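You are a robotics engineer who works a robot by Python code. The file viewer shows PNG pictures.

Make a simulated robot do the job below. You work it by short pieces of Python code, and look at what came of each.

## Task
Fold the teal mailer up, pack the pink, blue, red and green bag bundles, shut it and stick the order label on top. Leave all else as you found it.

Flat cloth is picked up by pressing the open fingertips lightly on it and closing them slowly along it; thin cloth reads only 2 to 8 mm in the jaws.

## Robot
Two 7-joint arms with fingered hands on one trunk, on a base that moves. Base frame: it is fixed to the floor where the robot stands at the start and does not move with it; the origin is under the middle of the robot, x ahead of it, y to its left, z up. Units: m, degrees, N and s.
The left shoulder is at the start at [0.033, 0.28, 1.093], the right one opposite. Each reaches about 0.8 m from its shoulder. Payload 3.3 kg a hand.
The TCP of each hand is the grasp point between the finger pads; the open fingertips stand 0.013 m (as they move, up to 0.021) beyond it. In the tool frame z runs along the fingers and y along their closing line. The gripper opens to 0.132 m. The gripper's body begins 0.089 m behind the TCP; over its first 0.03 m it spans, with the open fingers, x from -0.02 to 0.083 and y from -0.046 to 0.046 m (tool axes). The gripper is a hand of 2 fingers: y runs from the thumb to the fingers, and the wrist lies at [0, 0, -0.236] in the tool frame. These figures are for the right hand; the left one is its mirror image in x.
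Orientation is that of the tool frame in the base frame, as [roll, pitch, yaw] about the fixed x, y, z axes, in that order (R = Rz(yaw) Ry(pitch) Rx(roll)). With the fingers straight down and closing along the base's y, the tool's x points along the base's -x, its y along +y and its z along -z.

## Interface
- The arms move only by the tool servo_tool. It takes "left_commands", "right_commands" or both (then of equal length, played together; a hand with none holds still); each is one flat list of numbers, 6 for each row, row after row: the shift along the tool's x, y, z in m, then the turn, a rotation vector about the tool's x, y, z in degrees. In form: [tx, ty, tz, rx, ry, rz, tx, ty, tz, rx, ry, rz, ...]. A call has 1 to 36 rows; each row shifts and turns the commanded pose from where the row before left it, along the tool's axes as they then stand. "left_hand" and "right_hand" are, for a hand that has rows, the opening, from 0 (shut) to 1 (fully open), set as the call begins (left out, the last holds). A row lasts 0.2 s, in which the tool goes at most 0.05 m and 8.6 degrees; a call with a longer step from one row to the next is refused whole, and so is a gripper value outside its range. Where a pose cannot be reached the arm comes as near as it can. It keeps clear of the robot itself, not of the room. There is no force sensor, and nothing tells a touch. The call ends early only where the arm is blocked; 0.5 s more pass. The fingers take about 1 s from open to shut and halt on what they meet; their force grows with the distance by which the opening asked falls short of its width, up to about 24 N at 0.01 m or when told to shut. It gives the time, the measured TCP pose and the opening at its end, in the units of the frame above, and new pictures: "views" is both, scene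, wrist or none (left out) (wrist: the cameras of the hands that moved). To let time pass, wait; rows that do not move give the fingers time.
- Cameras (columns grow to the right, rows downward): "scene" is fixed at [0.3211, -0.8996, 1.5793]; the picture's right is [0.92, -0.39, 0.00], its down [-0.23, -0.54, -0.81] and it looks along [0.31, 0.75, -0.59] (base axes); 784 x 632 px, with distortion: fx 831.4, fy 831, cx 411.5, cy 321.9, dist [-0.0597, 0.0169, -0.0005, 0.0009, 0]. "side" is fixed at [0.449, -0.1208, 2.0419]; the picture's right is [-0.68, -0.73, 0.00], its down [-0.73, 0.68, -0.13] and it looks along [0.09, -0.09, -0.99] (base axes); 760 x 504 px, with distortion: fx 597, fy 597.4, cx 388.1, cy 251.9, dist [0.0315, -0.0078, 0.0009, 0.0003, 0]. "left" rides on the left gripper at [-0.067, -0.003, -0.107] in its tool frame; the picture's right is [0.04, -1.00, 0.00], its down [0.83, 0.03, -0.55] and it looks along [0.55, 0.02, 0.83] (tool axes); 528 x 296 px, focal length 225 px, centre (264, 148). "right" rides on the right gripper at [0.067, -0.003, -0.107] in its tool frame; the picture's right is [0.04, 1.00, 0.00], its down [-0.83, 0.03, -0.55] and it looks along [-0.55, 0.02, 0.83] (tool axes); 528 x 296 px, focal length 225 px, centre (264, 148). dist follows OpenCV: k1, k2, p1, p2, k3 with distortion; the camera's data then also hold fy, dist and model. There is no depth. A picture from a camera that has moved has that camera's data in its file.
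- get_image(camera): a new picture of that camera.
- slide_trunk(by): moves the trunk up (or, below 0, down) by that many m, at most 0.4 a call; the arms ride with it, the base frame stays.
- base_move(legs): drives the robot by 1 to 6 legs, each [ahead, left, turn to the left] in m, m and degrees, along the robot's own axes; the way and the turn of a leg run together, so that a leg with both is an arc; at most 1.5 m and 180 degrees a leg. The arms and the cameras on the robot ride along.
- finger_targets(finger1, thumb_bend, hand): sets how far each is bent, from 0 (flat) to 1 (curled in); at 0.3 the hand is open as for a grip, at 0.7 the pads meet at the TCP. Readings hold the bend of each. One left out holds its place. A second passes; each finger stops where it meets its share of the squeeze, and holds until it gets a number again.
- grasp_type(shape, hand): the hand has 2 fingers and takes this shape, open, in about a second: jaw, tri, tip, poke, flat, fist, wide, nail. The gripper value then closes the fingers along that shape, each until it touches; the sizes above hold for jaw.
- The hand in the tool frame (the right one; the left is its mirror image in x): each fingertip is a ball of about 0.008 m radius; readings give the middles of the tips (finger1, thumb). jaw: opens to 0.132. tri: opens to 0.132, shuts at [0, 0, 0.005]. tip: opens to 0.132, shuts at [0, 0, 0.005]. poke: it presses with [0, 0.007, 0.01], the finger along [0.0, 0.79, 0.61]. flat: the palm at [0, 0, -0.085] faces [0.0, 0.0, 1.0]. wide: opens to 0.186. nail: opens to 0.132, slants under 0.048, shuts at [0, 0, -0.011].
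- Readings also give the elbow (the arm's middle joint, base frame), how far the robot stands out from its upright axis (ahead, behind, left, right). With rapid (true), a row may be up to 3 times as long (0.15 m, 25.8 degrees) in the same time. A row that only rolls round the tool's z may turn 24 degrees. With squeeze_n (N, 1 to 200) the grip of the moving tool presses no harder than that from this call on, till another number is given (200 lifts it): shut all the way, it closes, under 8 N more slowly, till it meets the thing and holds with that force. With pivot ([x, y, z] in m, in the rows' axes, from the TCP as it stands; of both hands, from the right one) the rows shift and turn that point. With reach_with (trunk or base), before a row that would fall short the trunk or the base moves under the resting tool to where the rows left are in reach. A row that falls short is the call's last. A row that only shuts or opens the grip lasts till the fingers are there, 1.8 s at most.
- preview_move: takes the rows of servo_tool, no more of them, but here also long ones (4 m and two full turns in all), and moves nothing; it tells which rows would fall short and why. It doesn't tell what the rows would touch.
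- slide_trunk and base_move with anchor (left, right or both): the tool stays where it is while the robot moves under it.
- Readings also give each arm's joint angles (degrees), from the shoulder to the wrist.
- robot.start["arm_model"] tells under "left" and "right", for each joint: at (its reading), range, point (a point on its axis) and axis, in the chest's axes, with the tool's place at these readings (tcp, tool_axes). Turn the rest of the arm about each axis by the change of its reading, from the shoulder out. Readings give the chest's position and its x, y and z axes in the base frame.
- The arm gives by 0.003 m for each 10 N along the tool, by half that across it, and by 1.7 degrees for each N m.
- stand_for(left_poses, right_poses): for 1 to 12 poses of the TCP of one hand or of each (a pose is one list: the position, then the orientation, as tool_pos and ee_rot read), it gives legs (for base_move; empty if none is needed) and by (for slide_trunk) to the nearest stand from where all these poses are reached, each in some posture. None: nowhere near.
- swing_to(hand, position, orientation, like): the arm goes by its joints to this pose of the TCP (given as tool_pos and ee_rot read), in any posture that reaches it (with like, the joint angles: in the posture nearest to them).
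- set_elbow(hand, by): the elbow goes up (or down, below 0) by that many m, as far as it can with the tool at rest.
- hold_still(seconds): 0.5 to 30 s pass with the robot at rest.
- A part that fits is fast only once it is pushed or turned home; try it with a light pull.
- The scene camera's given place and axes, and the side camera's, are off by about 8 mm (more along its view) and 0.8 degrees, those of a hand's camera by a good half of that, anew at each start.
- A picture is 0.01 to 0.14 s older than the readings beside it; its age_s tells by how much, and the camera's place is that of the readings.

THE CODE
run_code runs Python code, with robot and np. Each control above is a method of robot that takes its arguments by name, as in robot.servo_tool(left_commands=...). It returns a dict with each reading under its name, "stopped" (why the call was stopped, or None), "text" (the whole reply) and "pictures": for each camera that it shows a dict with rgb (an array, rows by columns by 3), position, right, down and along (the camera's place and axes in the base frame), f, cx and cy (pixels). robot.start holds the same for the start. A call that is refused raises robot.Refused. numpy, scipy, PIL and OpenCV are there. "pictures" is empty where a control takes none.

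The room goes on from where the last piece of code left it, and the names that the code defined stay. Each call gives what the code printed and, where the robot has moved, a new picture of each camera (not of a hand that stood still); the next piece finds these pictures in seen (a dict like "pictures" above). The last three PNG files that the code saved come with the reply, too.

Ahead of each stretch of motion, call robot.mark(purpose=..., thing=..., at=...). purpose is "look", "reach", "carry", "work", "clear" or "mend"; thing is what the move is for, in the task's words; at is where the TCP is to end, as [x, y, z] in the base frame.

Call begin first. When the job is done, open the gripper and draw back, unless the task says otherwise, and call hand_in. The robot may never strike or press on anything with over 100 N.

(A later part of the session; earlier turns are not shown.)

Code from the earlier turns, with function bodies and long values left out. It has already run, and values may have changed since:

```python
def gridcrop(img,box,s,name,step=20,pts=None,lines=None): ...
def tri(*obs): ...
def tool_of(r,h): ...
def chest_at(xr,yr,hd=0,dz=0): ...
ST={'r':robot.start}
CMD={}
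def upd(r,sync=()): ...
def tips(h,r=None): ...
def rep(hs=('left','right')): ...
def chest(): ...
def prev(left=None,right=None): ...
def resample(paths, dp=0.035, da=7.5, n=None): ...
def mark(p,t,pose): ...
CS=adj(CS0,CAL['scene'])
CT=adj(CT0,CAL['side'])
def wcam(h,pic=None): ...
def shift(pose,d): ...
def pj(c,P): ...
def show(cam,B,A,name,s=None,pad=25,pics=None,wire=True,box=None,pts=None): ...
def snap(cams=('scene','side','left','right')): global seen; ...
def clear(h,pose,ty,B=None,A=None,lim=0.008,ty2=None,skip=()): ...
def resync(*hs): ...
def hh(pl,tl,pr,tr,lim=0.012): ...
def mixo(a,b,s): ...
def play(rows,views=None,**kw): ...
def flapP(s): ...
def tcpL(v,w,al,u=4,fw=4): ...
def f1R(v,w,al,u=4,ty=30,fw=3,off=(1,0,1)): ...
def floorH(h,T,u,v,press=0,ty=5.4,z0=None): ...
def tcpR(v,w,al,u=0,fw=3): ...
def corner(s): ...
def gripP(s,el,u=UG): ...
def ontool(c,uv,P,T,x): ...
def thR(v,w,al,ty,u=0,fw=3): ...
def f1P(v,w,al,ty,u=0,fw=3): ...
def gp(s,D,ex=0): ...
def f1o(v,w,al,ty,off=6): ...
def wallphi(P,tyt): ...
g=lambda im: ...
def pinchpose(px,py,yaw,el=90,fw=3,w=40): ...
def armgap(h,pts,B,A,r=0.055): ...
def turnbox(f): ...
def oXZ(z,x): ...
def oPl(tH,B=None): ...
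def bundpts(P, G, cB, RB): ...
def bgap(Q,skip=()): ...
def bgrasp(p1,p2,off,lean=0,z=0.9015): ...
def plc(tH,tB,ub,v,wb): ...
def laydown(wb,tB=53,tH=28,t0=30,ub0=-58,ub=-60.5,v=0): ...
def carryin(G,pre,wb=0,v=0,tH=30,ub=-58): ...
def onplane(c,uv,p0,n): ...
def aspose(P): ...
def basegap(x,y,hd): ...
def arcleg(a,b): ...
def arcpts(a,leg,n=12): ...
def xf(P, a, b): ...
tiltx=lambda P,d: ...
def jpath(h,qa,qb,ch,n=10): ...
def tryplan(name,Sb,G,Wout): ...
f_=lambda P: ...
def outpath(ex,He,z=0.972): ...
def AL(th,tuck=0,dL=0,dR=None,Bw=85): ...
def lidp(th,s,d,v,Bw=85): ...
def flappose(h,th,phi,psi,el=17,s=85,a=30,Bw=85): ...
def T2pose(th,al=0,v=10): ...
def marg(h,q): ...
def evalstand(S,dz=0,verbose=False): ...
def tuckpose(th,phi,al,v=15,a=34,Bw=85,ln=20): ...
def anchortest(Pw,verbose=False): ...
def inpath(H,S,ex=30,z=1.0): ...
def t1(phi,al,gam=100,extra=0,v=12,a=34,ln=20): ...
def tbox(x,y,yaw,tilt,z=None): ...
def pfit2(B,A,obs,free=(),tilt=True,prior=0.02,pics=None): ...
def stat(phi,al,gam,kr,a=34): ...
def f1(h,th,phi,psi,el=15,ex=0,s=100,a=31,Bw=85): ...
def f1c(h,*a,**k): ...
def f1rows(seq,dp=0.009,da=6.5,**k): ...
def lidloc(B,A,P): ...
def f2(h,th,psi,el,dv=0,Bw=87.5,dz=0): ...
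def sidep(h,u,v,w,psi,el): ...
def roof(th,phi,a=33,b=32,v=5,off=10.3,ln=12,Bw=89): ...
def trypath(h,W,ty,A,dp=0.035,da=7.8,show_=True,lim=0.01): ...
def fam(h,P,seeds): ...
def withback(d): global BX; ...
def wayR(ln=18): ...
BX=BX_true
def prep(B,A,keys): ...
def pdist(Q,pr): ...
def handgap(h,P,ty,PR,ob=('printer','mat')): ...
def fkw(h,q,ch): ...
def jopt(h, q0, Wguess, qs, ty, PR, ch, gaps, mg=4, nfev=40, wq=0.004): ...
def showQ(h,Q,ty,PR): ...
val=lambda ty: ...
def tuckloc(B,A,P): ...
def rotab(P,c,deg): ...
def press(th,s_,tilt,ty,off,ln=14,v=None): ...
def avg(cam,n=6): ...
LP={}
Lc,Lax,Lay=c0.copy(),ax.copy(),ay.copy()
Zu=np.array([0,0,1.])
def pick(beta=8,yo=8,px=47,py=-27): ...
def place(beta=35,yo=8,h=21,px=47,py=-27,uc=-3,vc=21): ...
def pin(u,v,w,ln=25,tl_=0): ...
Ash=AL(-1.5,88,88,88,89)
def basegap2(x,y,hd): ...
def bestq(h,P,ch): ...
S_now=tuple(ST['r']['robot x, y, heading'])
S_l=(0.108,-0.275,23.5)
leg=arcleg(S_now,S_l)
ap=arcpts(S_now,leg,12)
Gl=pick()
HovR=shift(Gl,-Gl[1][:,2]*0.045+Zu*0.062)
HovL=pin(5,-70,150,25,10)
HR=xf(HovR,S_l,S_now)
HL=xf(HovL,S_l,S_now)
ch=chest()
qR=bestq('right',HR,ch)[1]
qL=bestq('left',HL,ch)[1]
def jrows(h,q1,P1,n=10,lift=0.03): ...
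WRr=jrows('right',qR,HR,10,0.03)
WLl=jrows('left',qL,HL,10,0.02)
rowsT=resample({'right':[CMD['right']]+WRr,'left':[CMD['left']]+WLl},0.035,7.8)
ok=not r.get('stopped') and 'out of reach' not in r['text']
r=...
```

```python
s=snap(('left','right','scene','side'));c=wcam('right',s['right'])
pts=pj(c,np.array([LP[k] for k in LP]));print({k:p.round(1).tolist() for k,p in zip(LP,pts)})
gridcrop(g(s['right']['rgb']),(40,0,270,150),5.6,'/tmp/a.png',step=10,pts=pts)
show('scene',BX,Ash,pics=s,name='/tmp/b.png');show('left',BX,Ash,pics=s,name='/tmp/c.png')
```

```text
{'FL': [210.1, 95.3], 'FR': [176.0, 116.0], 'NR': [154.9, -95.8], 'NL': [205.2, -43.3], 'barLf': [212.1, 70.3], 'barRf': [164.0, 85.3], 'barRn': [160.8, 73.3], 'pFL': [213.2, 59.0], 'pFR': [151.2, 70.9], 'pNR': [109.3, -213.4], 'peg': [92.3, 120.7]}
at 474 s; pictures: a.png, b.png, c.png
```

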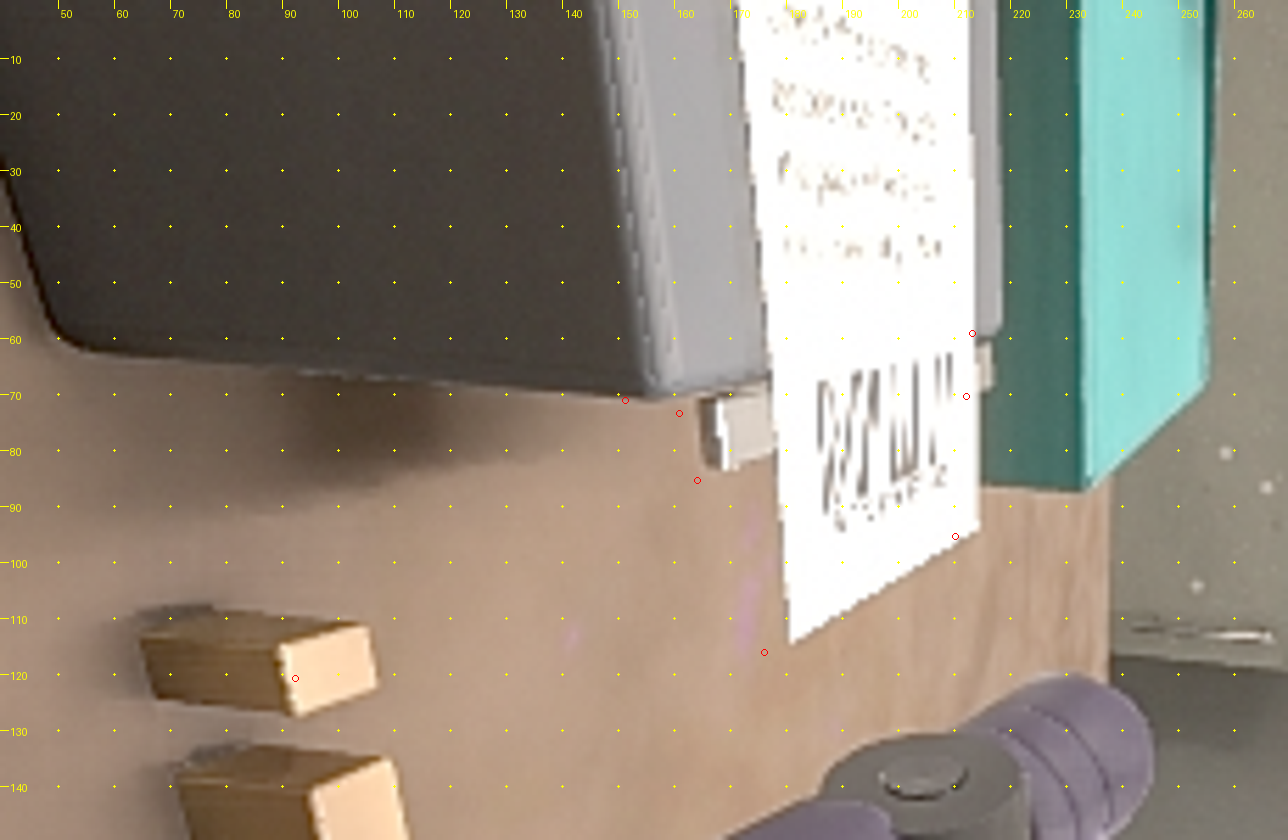

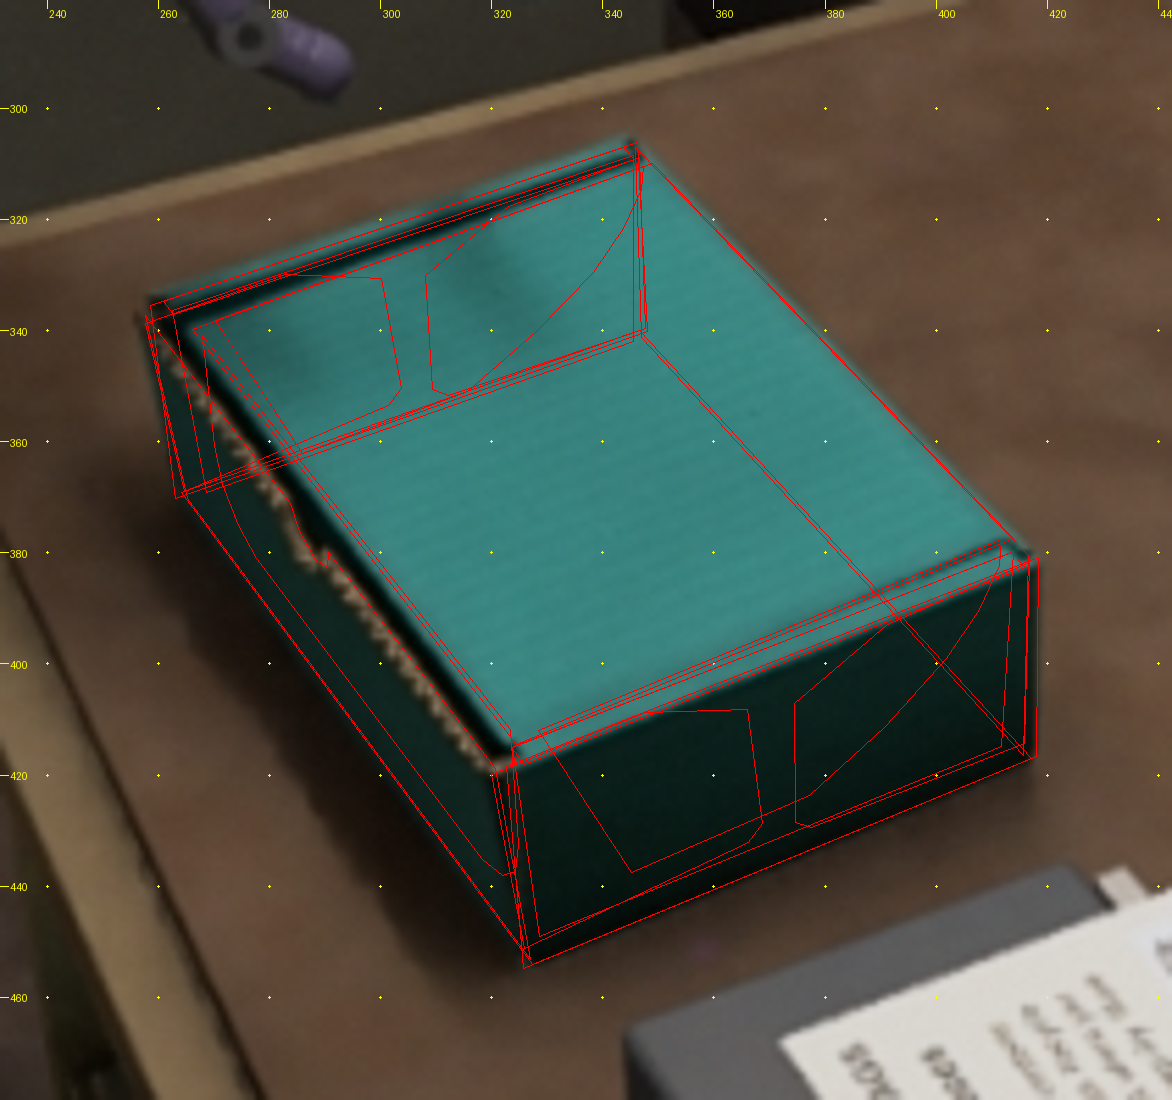

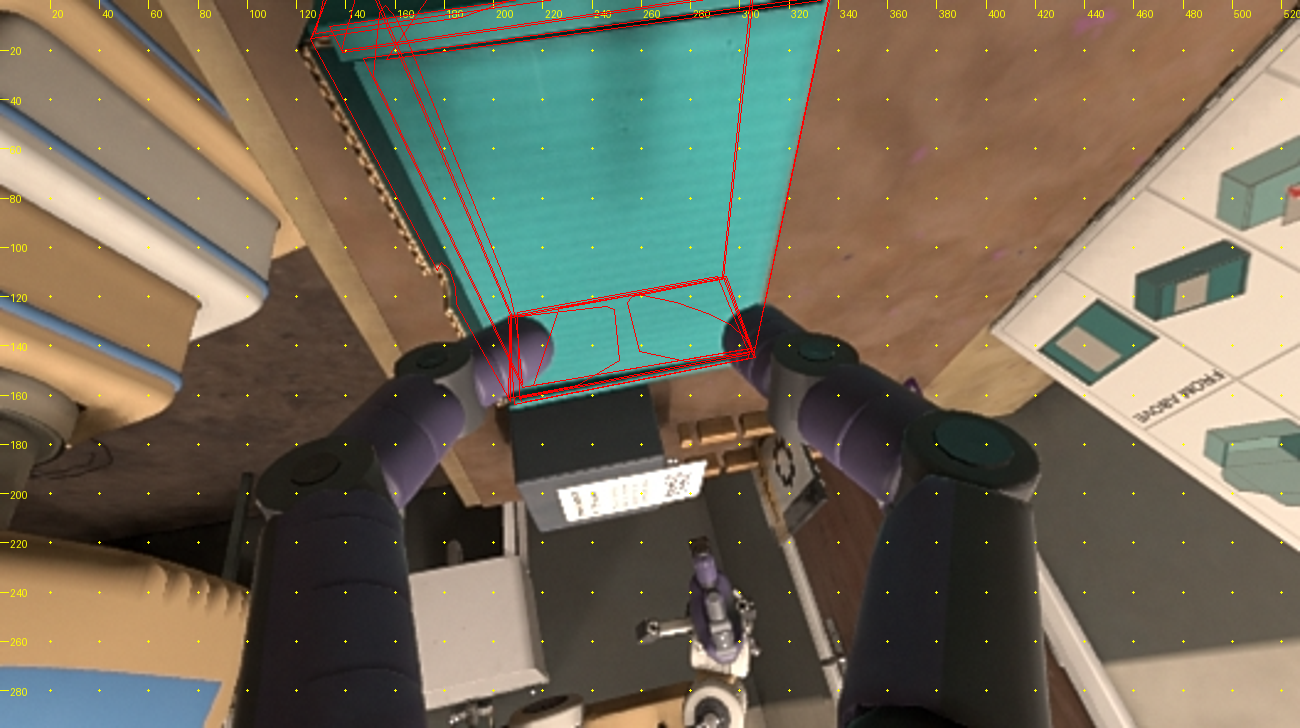

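```python
print(pj(c,np.array([BX.p(-69,103.5,65),BX.p(-69,-103.5,65)])).round(1),pj(c,tips('right')).round(1))
Gl=shift(pick(),(0,0,0.002));Pre=shift(Gl,-Gl[1][:,2]*0.030)
W=[shift(Gl,-Gl[1][:,2]*0.042+Zu*0.012),Pre]
rows=resample({'right':[CMD['right']]+W},[0.025,0.012],7)['right']
for P in rows: print(P[0].round(4),clear('right',P,16.5,lim=0.02))
t=prev(right=rows)
if 'every row' in t['text']:
    play({'right':rows});rep(('right',))
    s=snap(('right',));c=wcam('right',s['right']);pts=pj(c,np.array([LP[k] for k in LP]));print({k:p.round(1).tolist() for k,p in zip(LP,pts)},pj(c,tips('right')).round(1))
    gridcrop(g(s['right']['rgb']),(160,20,340,200),6.5,'/tmp/a.png',step=10,pts=np.vstack([pts,pj(c,tips('right'))]))
```

```text
[[231.4  87.4]
 [252.8  67.9]] [[288.8 136.2]
 [232.4 133.5]]
[ 0.6654 -0.3483  0.9289] []
[ 0.6654 -0.3467  0.9078] ['bar/ttip 20']
[ 0.6641 -0.3414  0.8972] ['printer/ttip 20', 'bar/ttip 14']
[ 0.6624 -0.3349  0.8895] ['printer/ttip 18', 'bar/ttip 11']
every row is in reach
right fingertips at the last pose, as now bent (base frame): [[0.662, -0.329, 0.905], [0.663, -0.333, 0.873]]
right [ 0.6638 -0.3385  0.8896]  dev mm [ 1.4 -3.6  0.1] deg [ 0.1 -0.1  0.1] gap 0.0166 q [70.0, 51.7, -69.0, 53.0, -63.0, 68.1, 19.1] tips [[0.0004, 0.0166, 0.0047], [0.0003, -0.0159, 0.0058]]
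{'FL': [266.5, 104.7], 'FR': [254.8, 131.9], 'NR': [268.4, -104.4], 'NL': [277.0, -43.8], 'barLf': [268.2, 77.8], 'barRf': [253.8, 100.2], 'barRn': [252.5, 87.1], 'pFL': [268.8, 65.7], 'pFR': [247.8, 85.3], 'pNR': [256.9, -250.2], 'peg': [166.0, 138.0]} [[289.3 138.3]
 [232.6 135.6]]
at 475 s; pictures: scene, right, side, a.png
```

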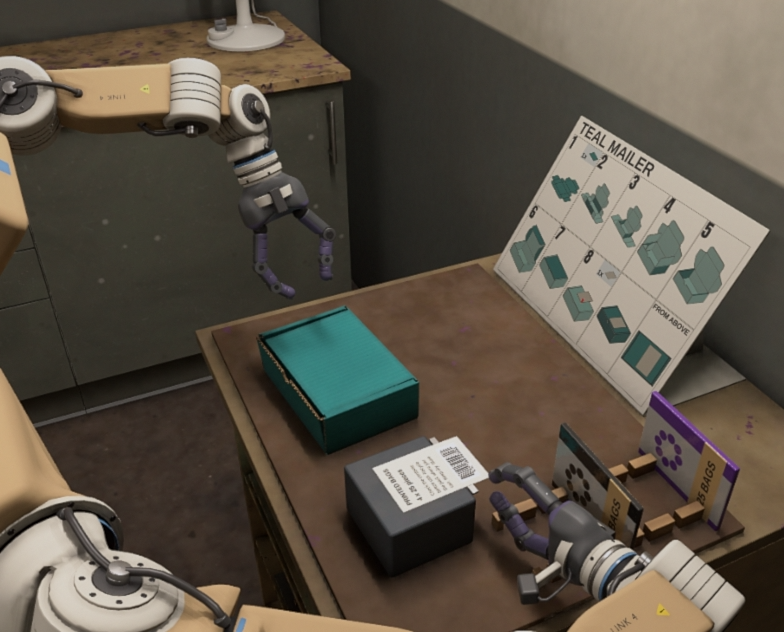

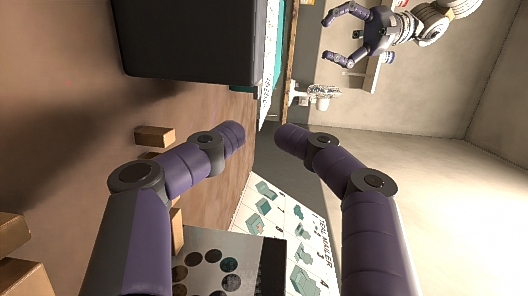

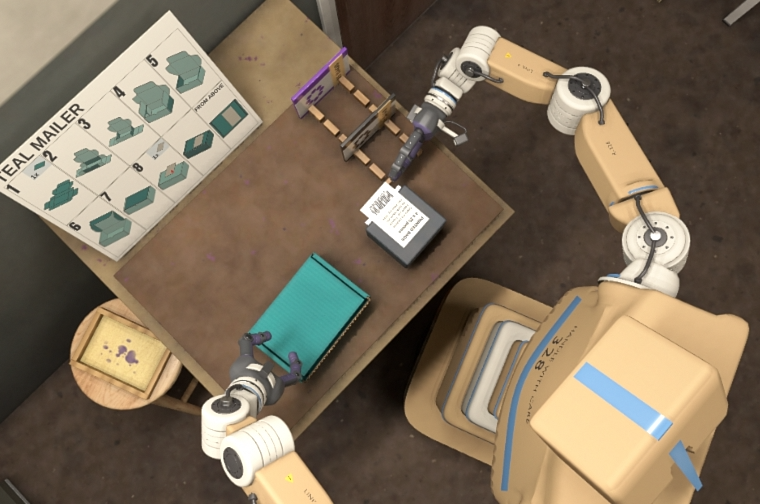

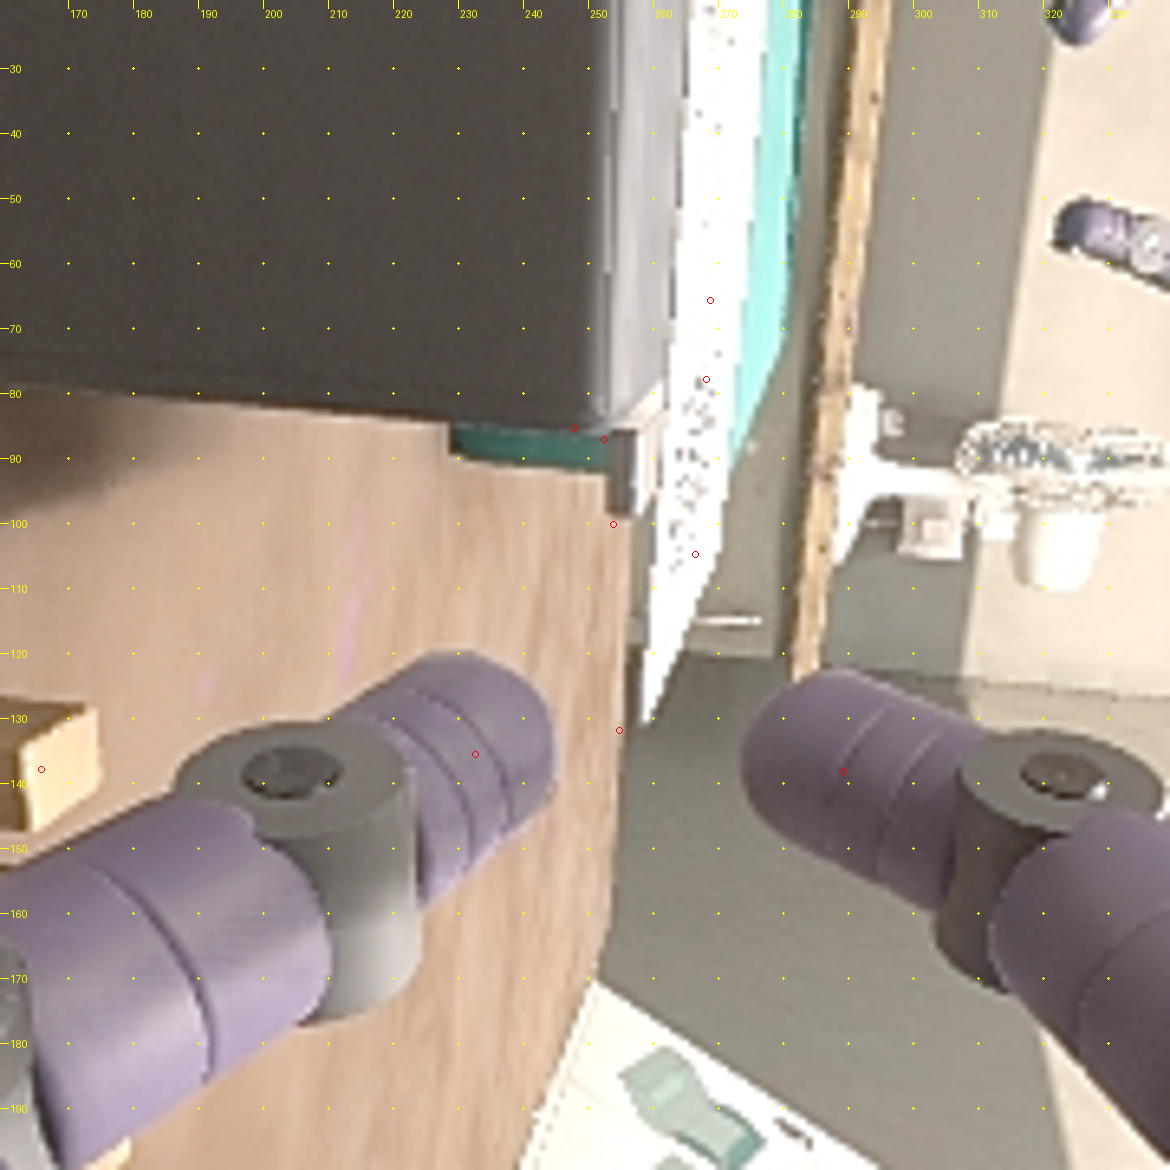

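```python
Gl=shift(pick(),(-0.0008,0.0025,0.0037))
rows=resample({'right':[CMD['right'],Gl]},0.012,7)['right']
play({'right':rows});rep(('right',))
tp=tips('right');print([(np.array([(t-Lc)@Lax,(t-Lc)@Lay,(t-Lc)[2]])*1000).round(1) for t in tp])
s=snap(('right','scene'));c=wcam('right',s['right']);pts=pj(c,np.array([LP[k] for k in LP]))
gridcrop(g(s['right']['rgb']),(180,50,340,210),6.5,'/tmp/a.png',step=10,pts=pts);gridcrop(s['scene']['rgb'],(430,420,560,540),8,'/tmp/b.png',step=10)
```

```text
right [ 0.6548 -0.3055  0.8859]  dev mm [ 0.4 -1.9 -1.1] deg [0.1 0.  0.1] gap 0.0166 q [63.9, 49.3, -57.6, 57.9, -63.5, 59.1, 22.0] tips [[0.0004, 0.0166, 0.0047], [0.0003, -0.0159, 0.0058]]
[array([ 45.9, -24. ,  19. ]), array([ 46.5, -27.3, -13.4])]
at 476 s; pictures: scene, right, side, a.png, b.png
```

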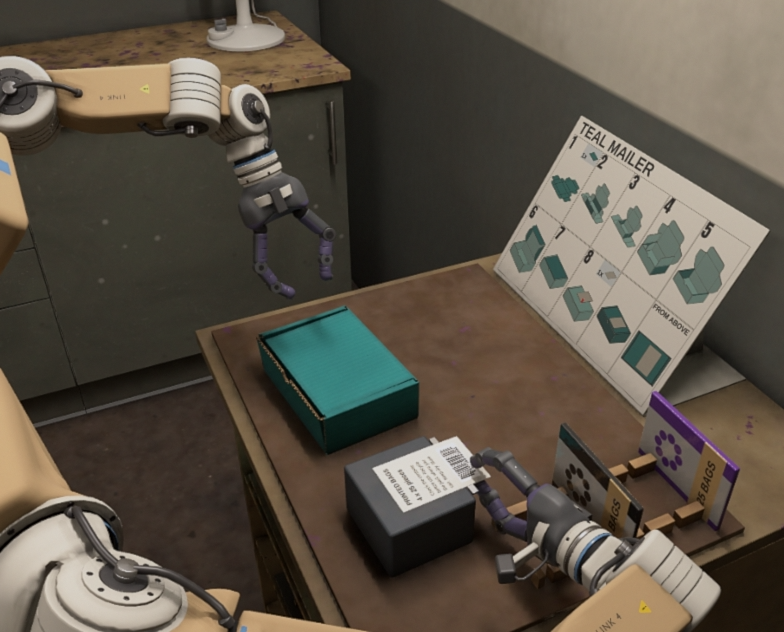

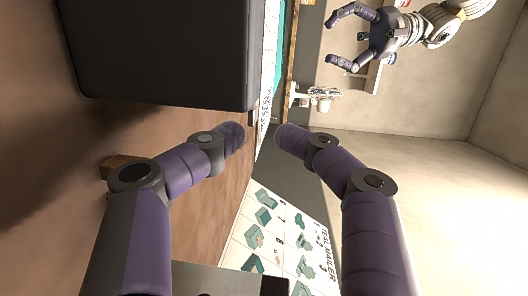

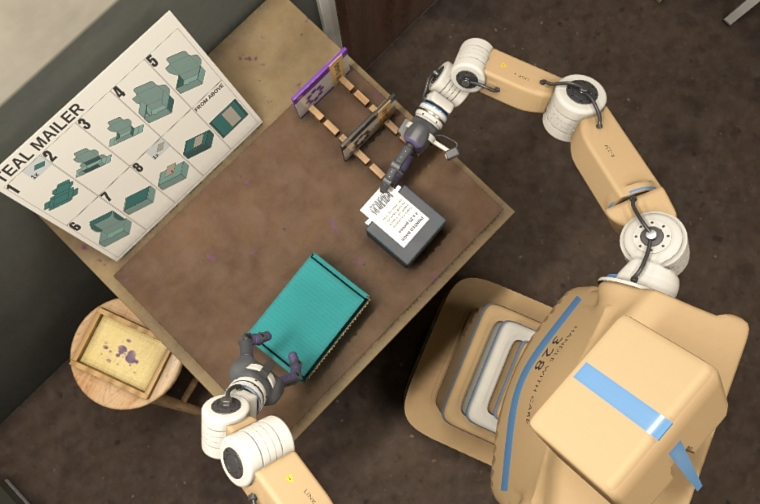

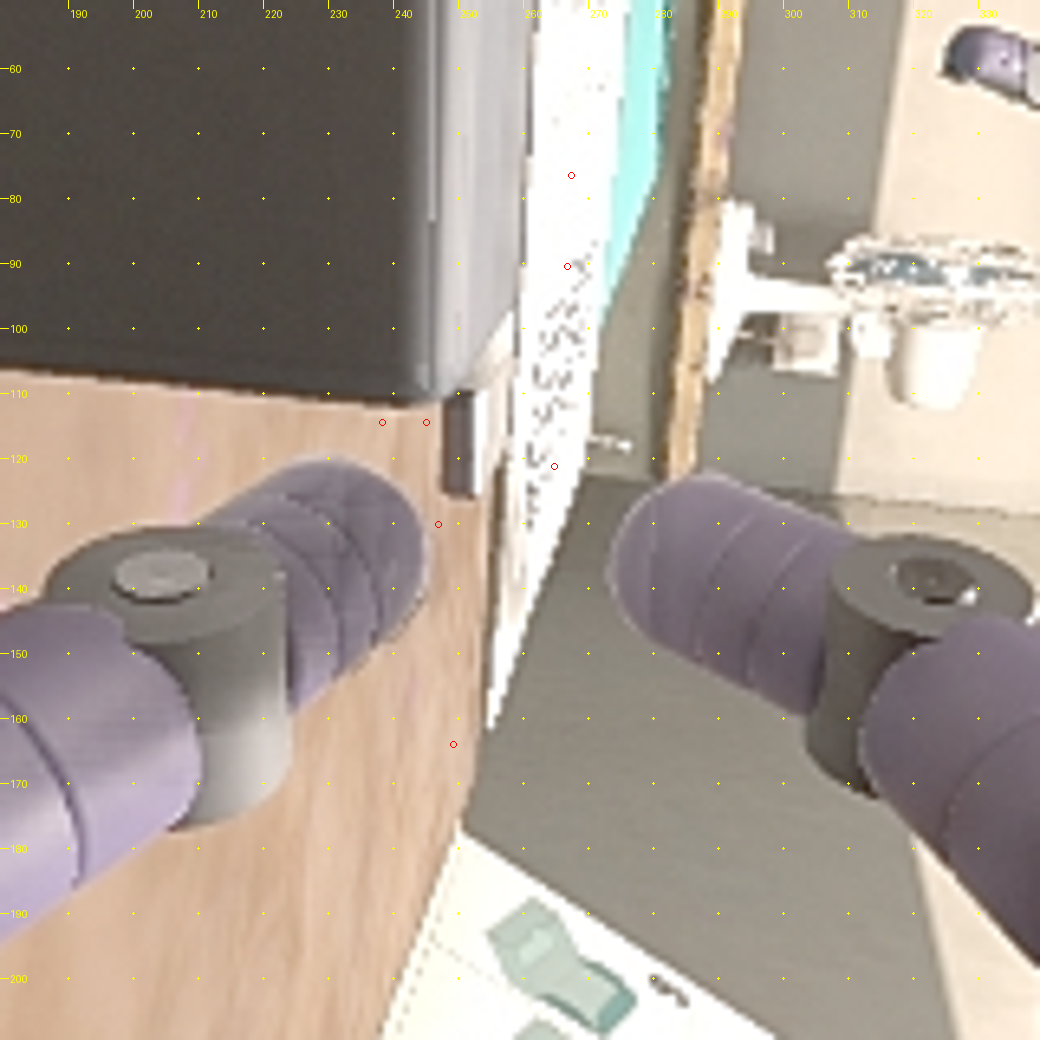

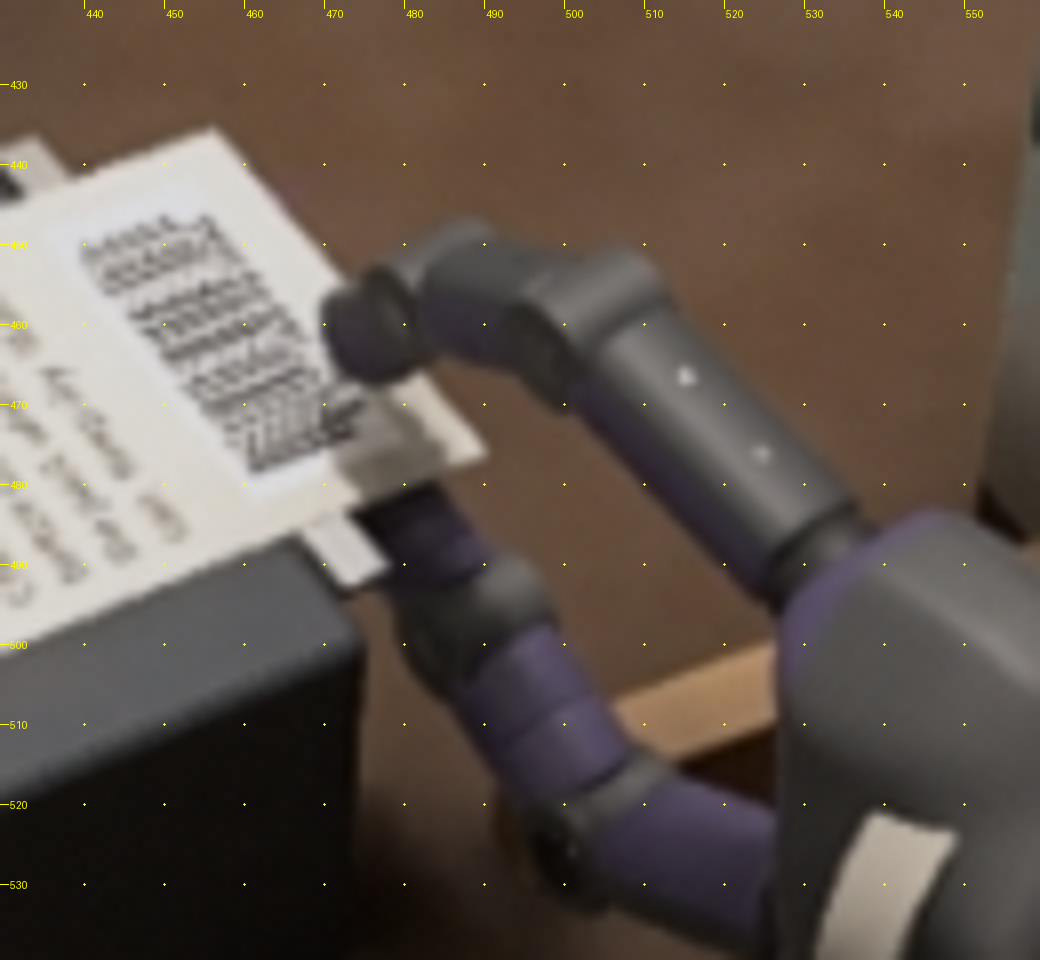

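```python
Gl=CMD['right']
play({'right':[Gl]},right_hand=0,squeeze_n=10);rep(('right',));Glm=tool_of(ST['r'],'right')
mark('carry','order label',place(32))
play({'right':[shift(Gl,Zu*0.004+Lax*0.001),shift(Gl,Zu*0.012+Lax*0.002),shift(Gl,Zu*0.025+Lax*0.003+Lay*0.002),shift(Gl,Zu*0.042+Lax*0.003+Lay*0.006)]});rep(('right',))
s=snap(('right','scene','side','left'))
gridcrop(s['scene']['rgb'],(350,385,560,560),5.5,'/tmp/b.png',step=10);gridcrop(s['side']['rgb'],(350,165,455,275),10,'/tmp/c.png',step=10)
```

```text
right [ 0.655  -0.3059  0.8861]  dev mm [ 0.6 -2.3 -0.9] deg [ 0.1 -0.1  0.1] gap 0.0 q [63.9, 49.4, -57.6, 57.9, -63.5, 59.1, 21.9] tips [[0.0002, 0.0085, 0.005], [-0.0002, -0.0054, 0.0051]]
right [ 0.6576 -0.2977  0.9301]  dev mm [ 0.8 -0.4  1.1] deg [ 0.  -0.1  0.1] gap 0.0 q [65.6, 50.4, -51.3, 62.8, -66.0, 54.8, 27.7] tips [[-0.0001, 0.0069, 0.0051], [0.0002, -0.0044, 0.0045]]
at 479 s; pictures: scene, right, side, b.png, c.png
```

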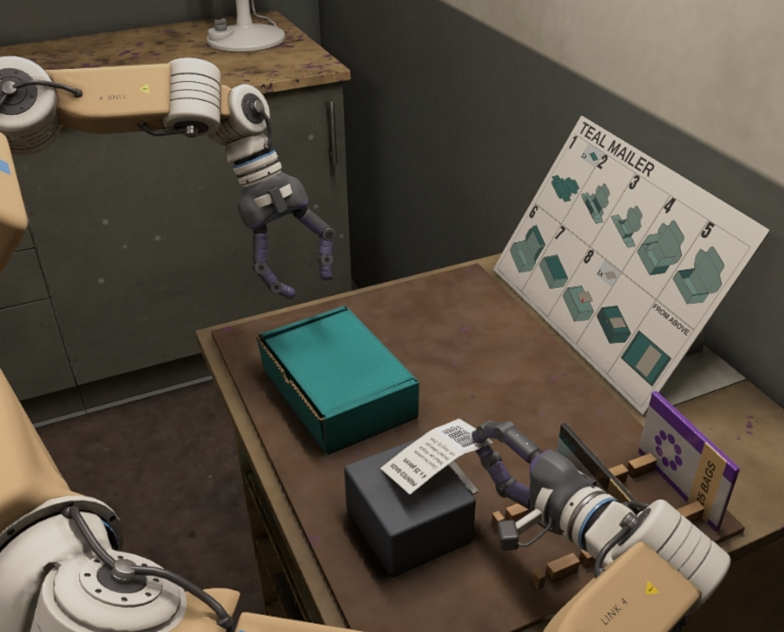

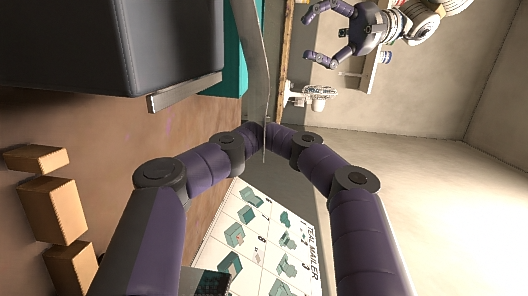

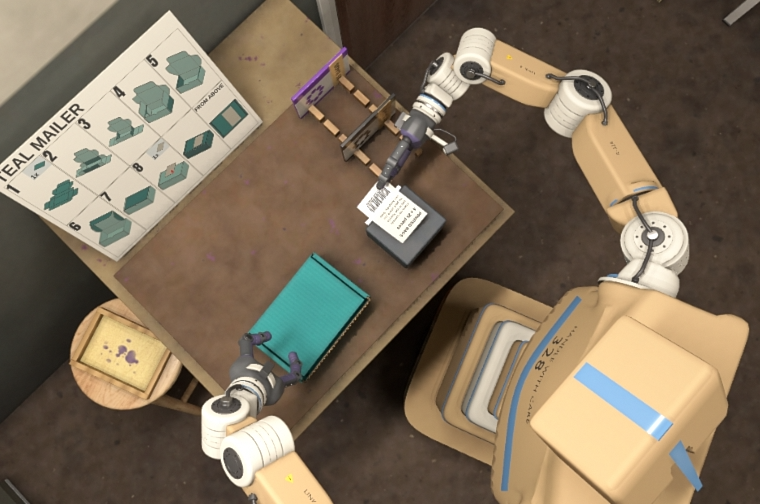

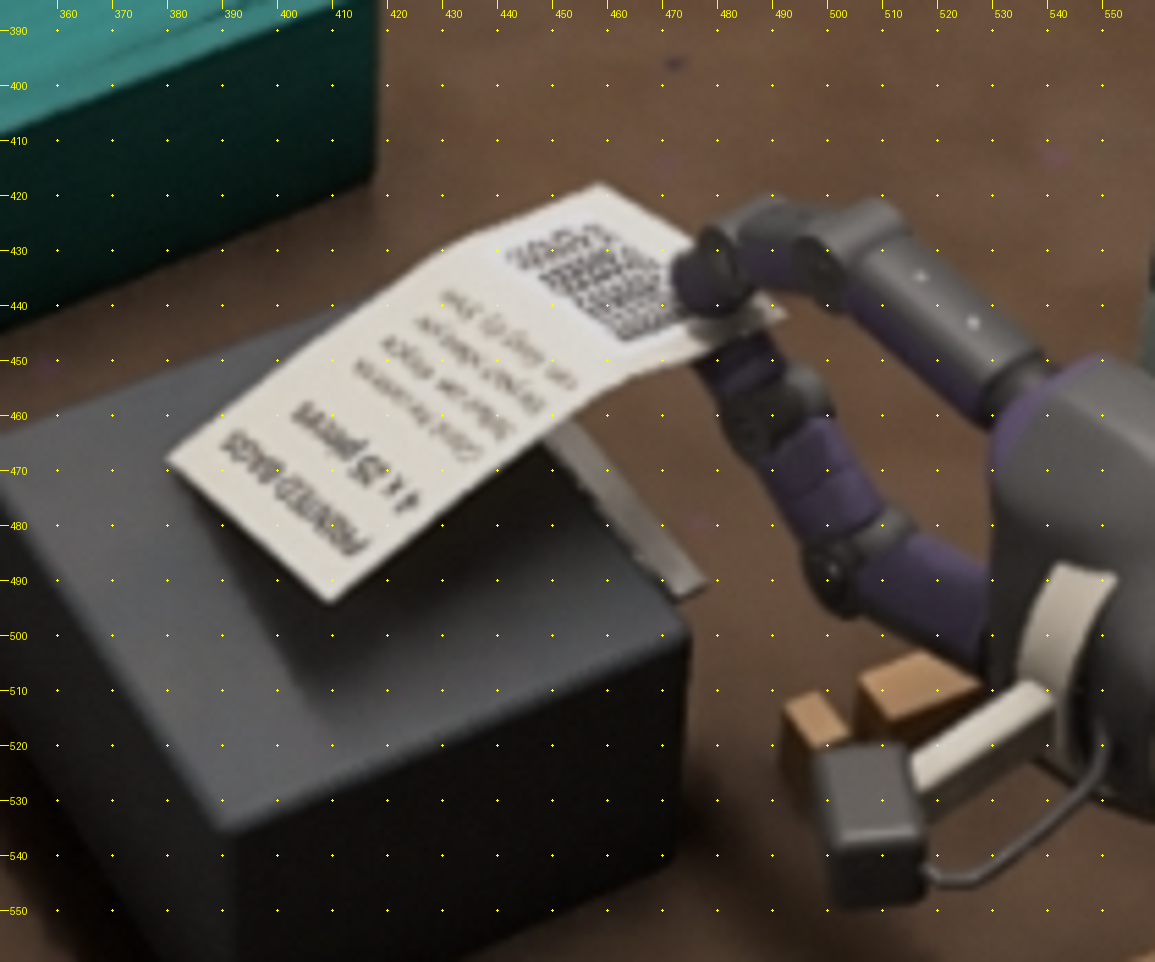

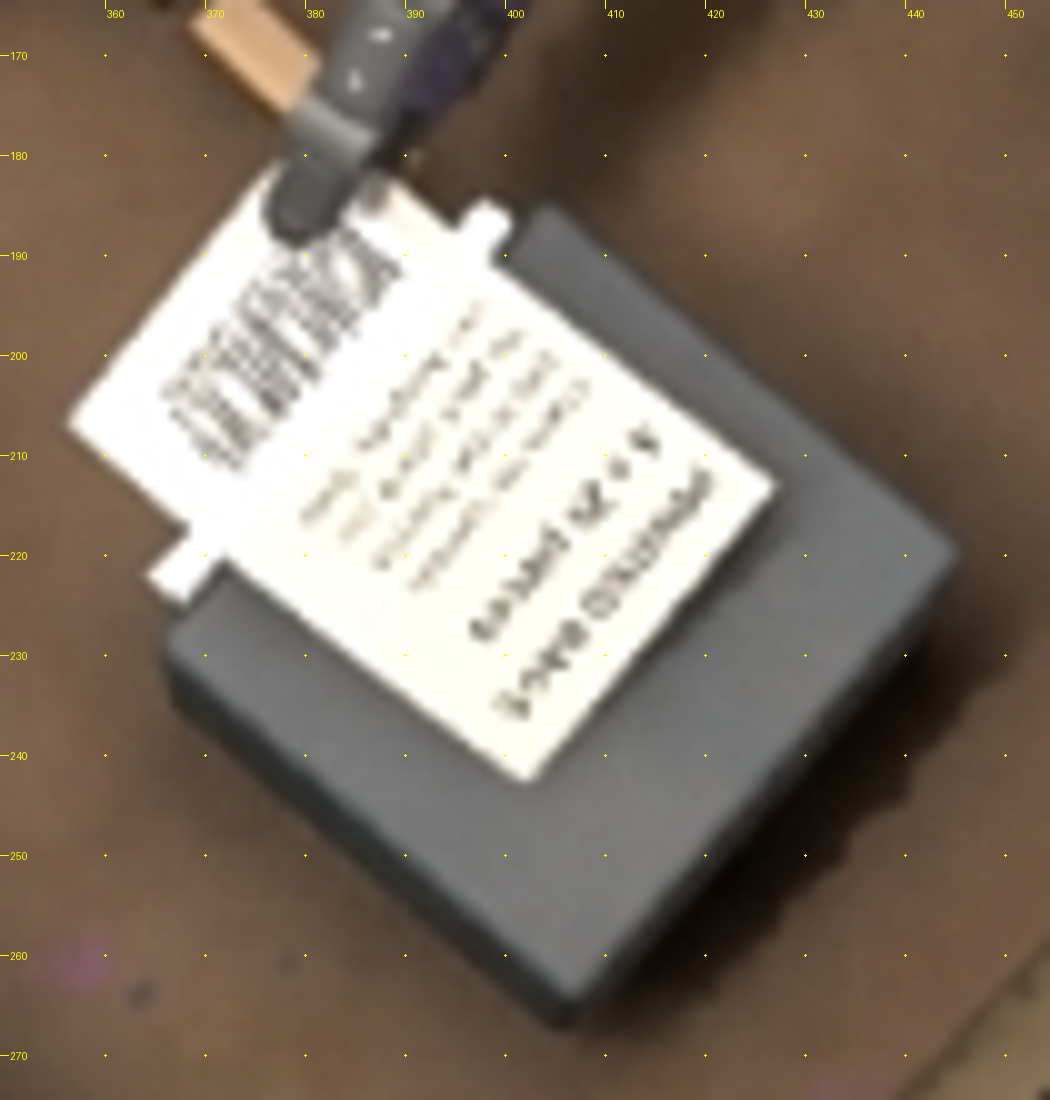

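```python
prs={'FL':((458.5,417.8),(356.3,207)),'NL':((379.7,468),(402,242.8)),'NR':((409.3,494),(427.3,213))}
P_=tool_of(ST['r'],'right');LQ={}
for k,(a,b) in prs.items():
    P,e=tri((CS,a),(CT,b));LQ[k]=P;print(k,P.round(4),round(e*1000,1),'tool',((P-P_[0])@P_[1]*1000).round(1))
print(np.linalg.norm(LQ['NL']-LQ['NR']),np.linalg.norm(LQ['NL']-LQ['FL']))
print('at grasp, tool:',[((LP[k]-Glm[0])@Glm[1]*1000).round(1) for k in ('FL','FR','NR','NL')])
gridcrop(g(s['right']['rgb']),(190,0,330,190),6,'/tmp/a.png',step=10);gridcrop(g(s['left']['rgb']),(200,170,320,250),10,'/tmp/b.png',step=10)
```

```text
FL [ 0.661  -0.2323  0.9075] 0.1 tool [-19.3 -13.7  65.1]
NL [ 0.552  -0.252   0.8835] 0.2 tool [ 91.3 -36.2  76. ]
NR [ 0.559  -0.3242  0.9095] 0.0 tool [102.2 -20.4   1.3]
0.0771117370527478 0.11334462864414567
at grasp, tool: [array([-20. ,   5.6,  67.4]), array([-8.6, -4.6, -8. ]), array([104.9,  -1.5,   7.5]), array([93.9,  8. , 83.9])]
at 479 s; pictures: a.png, b.png
```

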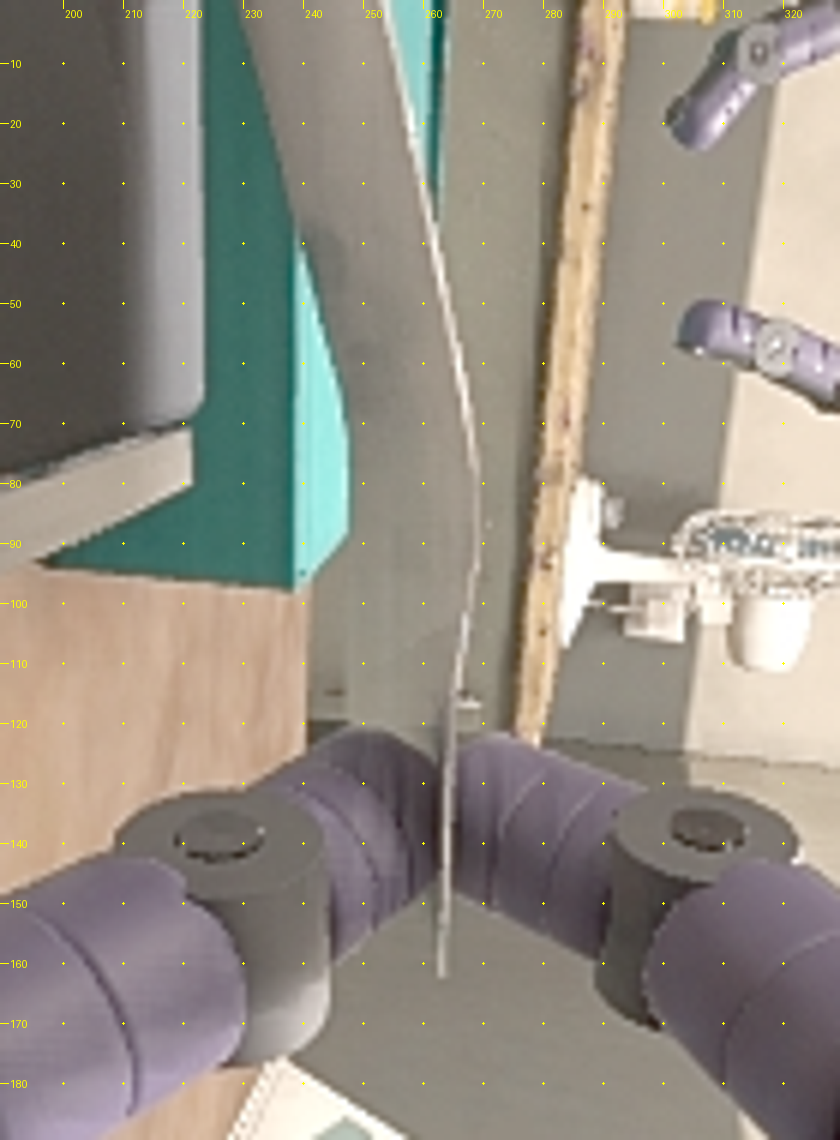

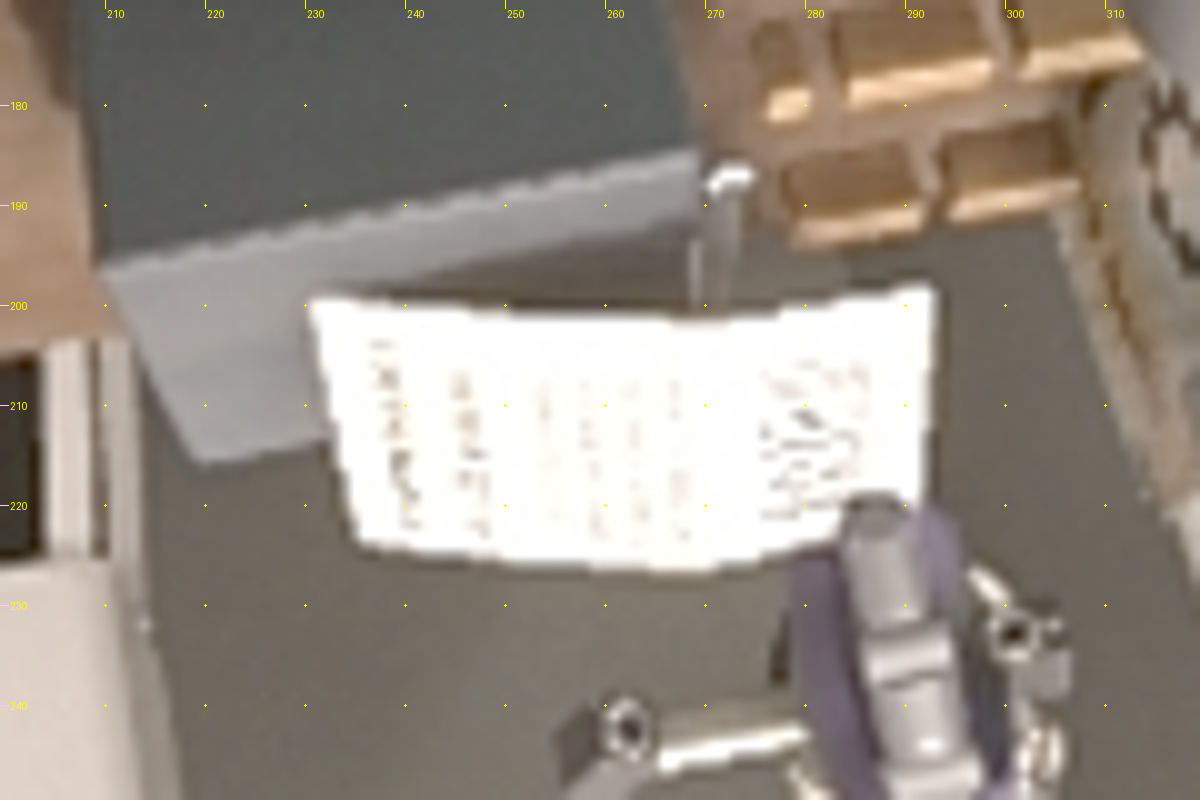

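```python
C0=CMD['right'];Hv=place(26,h=105)
W=[shift(C0,Zu*0.032+Lay*0.008),(C0[0]*0.6+Hv[0]*0.4+Zu*0.03,mixo(C0[1],Hv[1],0.35)),Hv]
rows=resample({'right':[C0]+W},[0.02,0.032,0.032],6)['right']
for P in rows: print(P[0].round(3),clear('right',P,6,BX,Ash,lim=0.02),hh(CMD['left'],29,P,6,0.05))
t=prev(right=rows)
if 'every row' in t['text']:
    play({'right':rows});rep(('right',))
    s=snap(('right','scene','side','left'))
    gridcrop(s['scene']['rgb'],(270,240,470,440),5.5,'/tmp/b.png',step=10);gridcrop(s['side']['rgb'],(240,230,380,385),7.5,'/tmp/c.png',step=10);gridcrop(s['left']['rgb'],(120,60,380,296),4.8,'/tmp/a.png',step=10)
```

```text
[ 0.656 -0.293  0.948] [] 
[ 0.655 -0.28   0.963] [] 
[ 0.652 -0.249  0.97 ] [] 
[ 0.648 -0.219  0.977] [] 
[ 0.645 -0.188  0.98 ] [] 
[ 0.641 -0.157  0.98 ] [] 
[ 0.638 -0.126  0.981] [] 
[ 0.635 -0.094  0.981] [] 
[ 0.631 -0.063  0.981] [] 
every row is in reach
right fingertips at the last pose, as now bent (base frame): [[0.631, -0.057, 0.985], [0.632, -0.063, 0.974]]
right [ 0.6337 -0.0659  0.9788]  dev mm [ 2.5 -2.6 -2.3] deg [-0.1 -0.2 -0.2] gap 0.0 q [91.5, 14.3, -64.2, 42.8, -66.6, 32.0, 45.2] tips [[-0.0001, 0.0069, 0.0051], [0.0002, -0.0044, 0.0045]]
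at 482 s; pictures: scene, right, side, b.png, c.png, a.png
```

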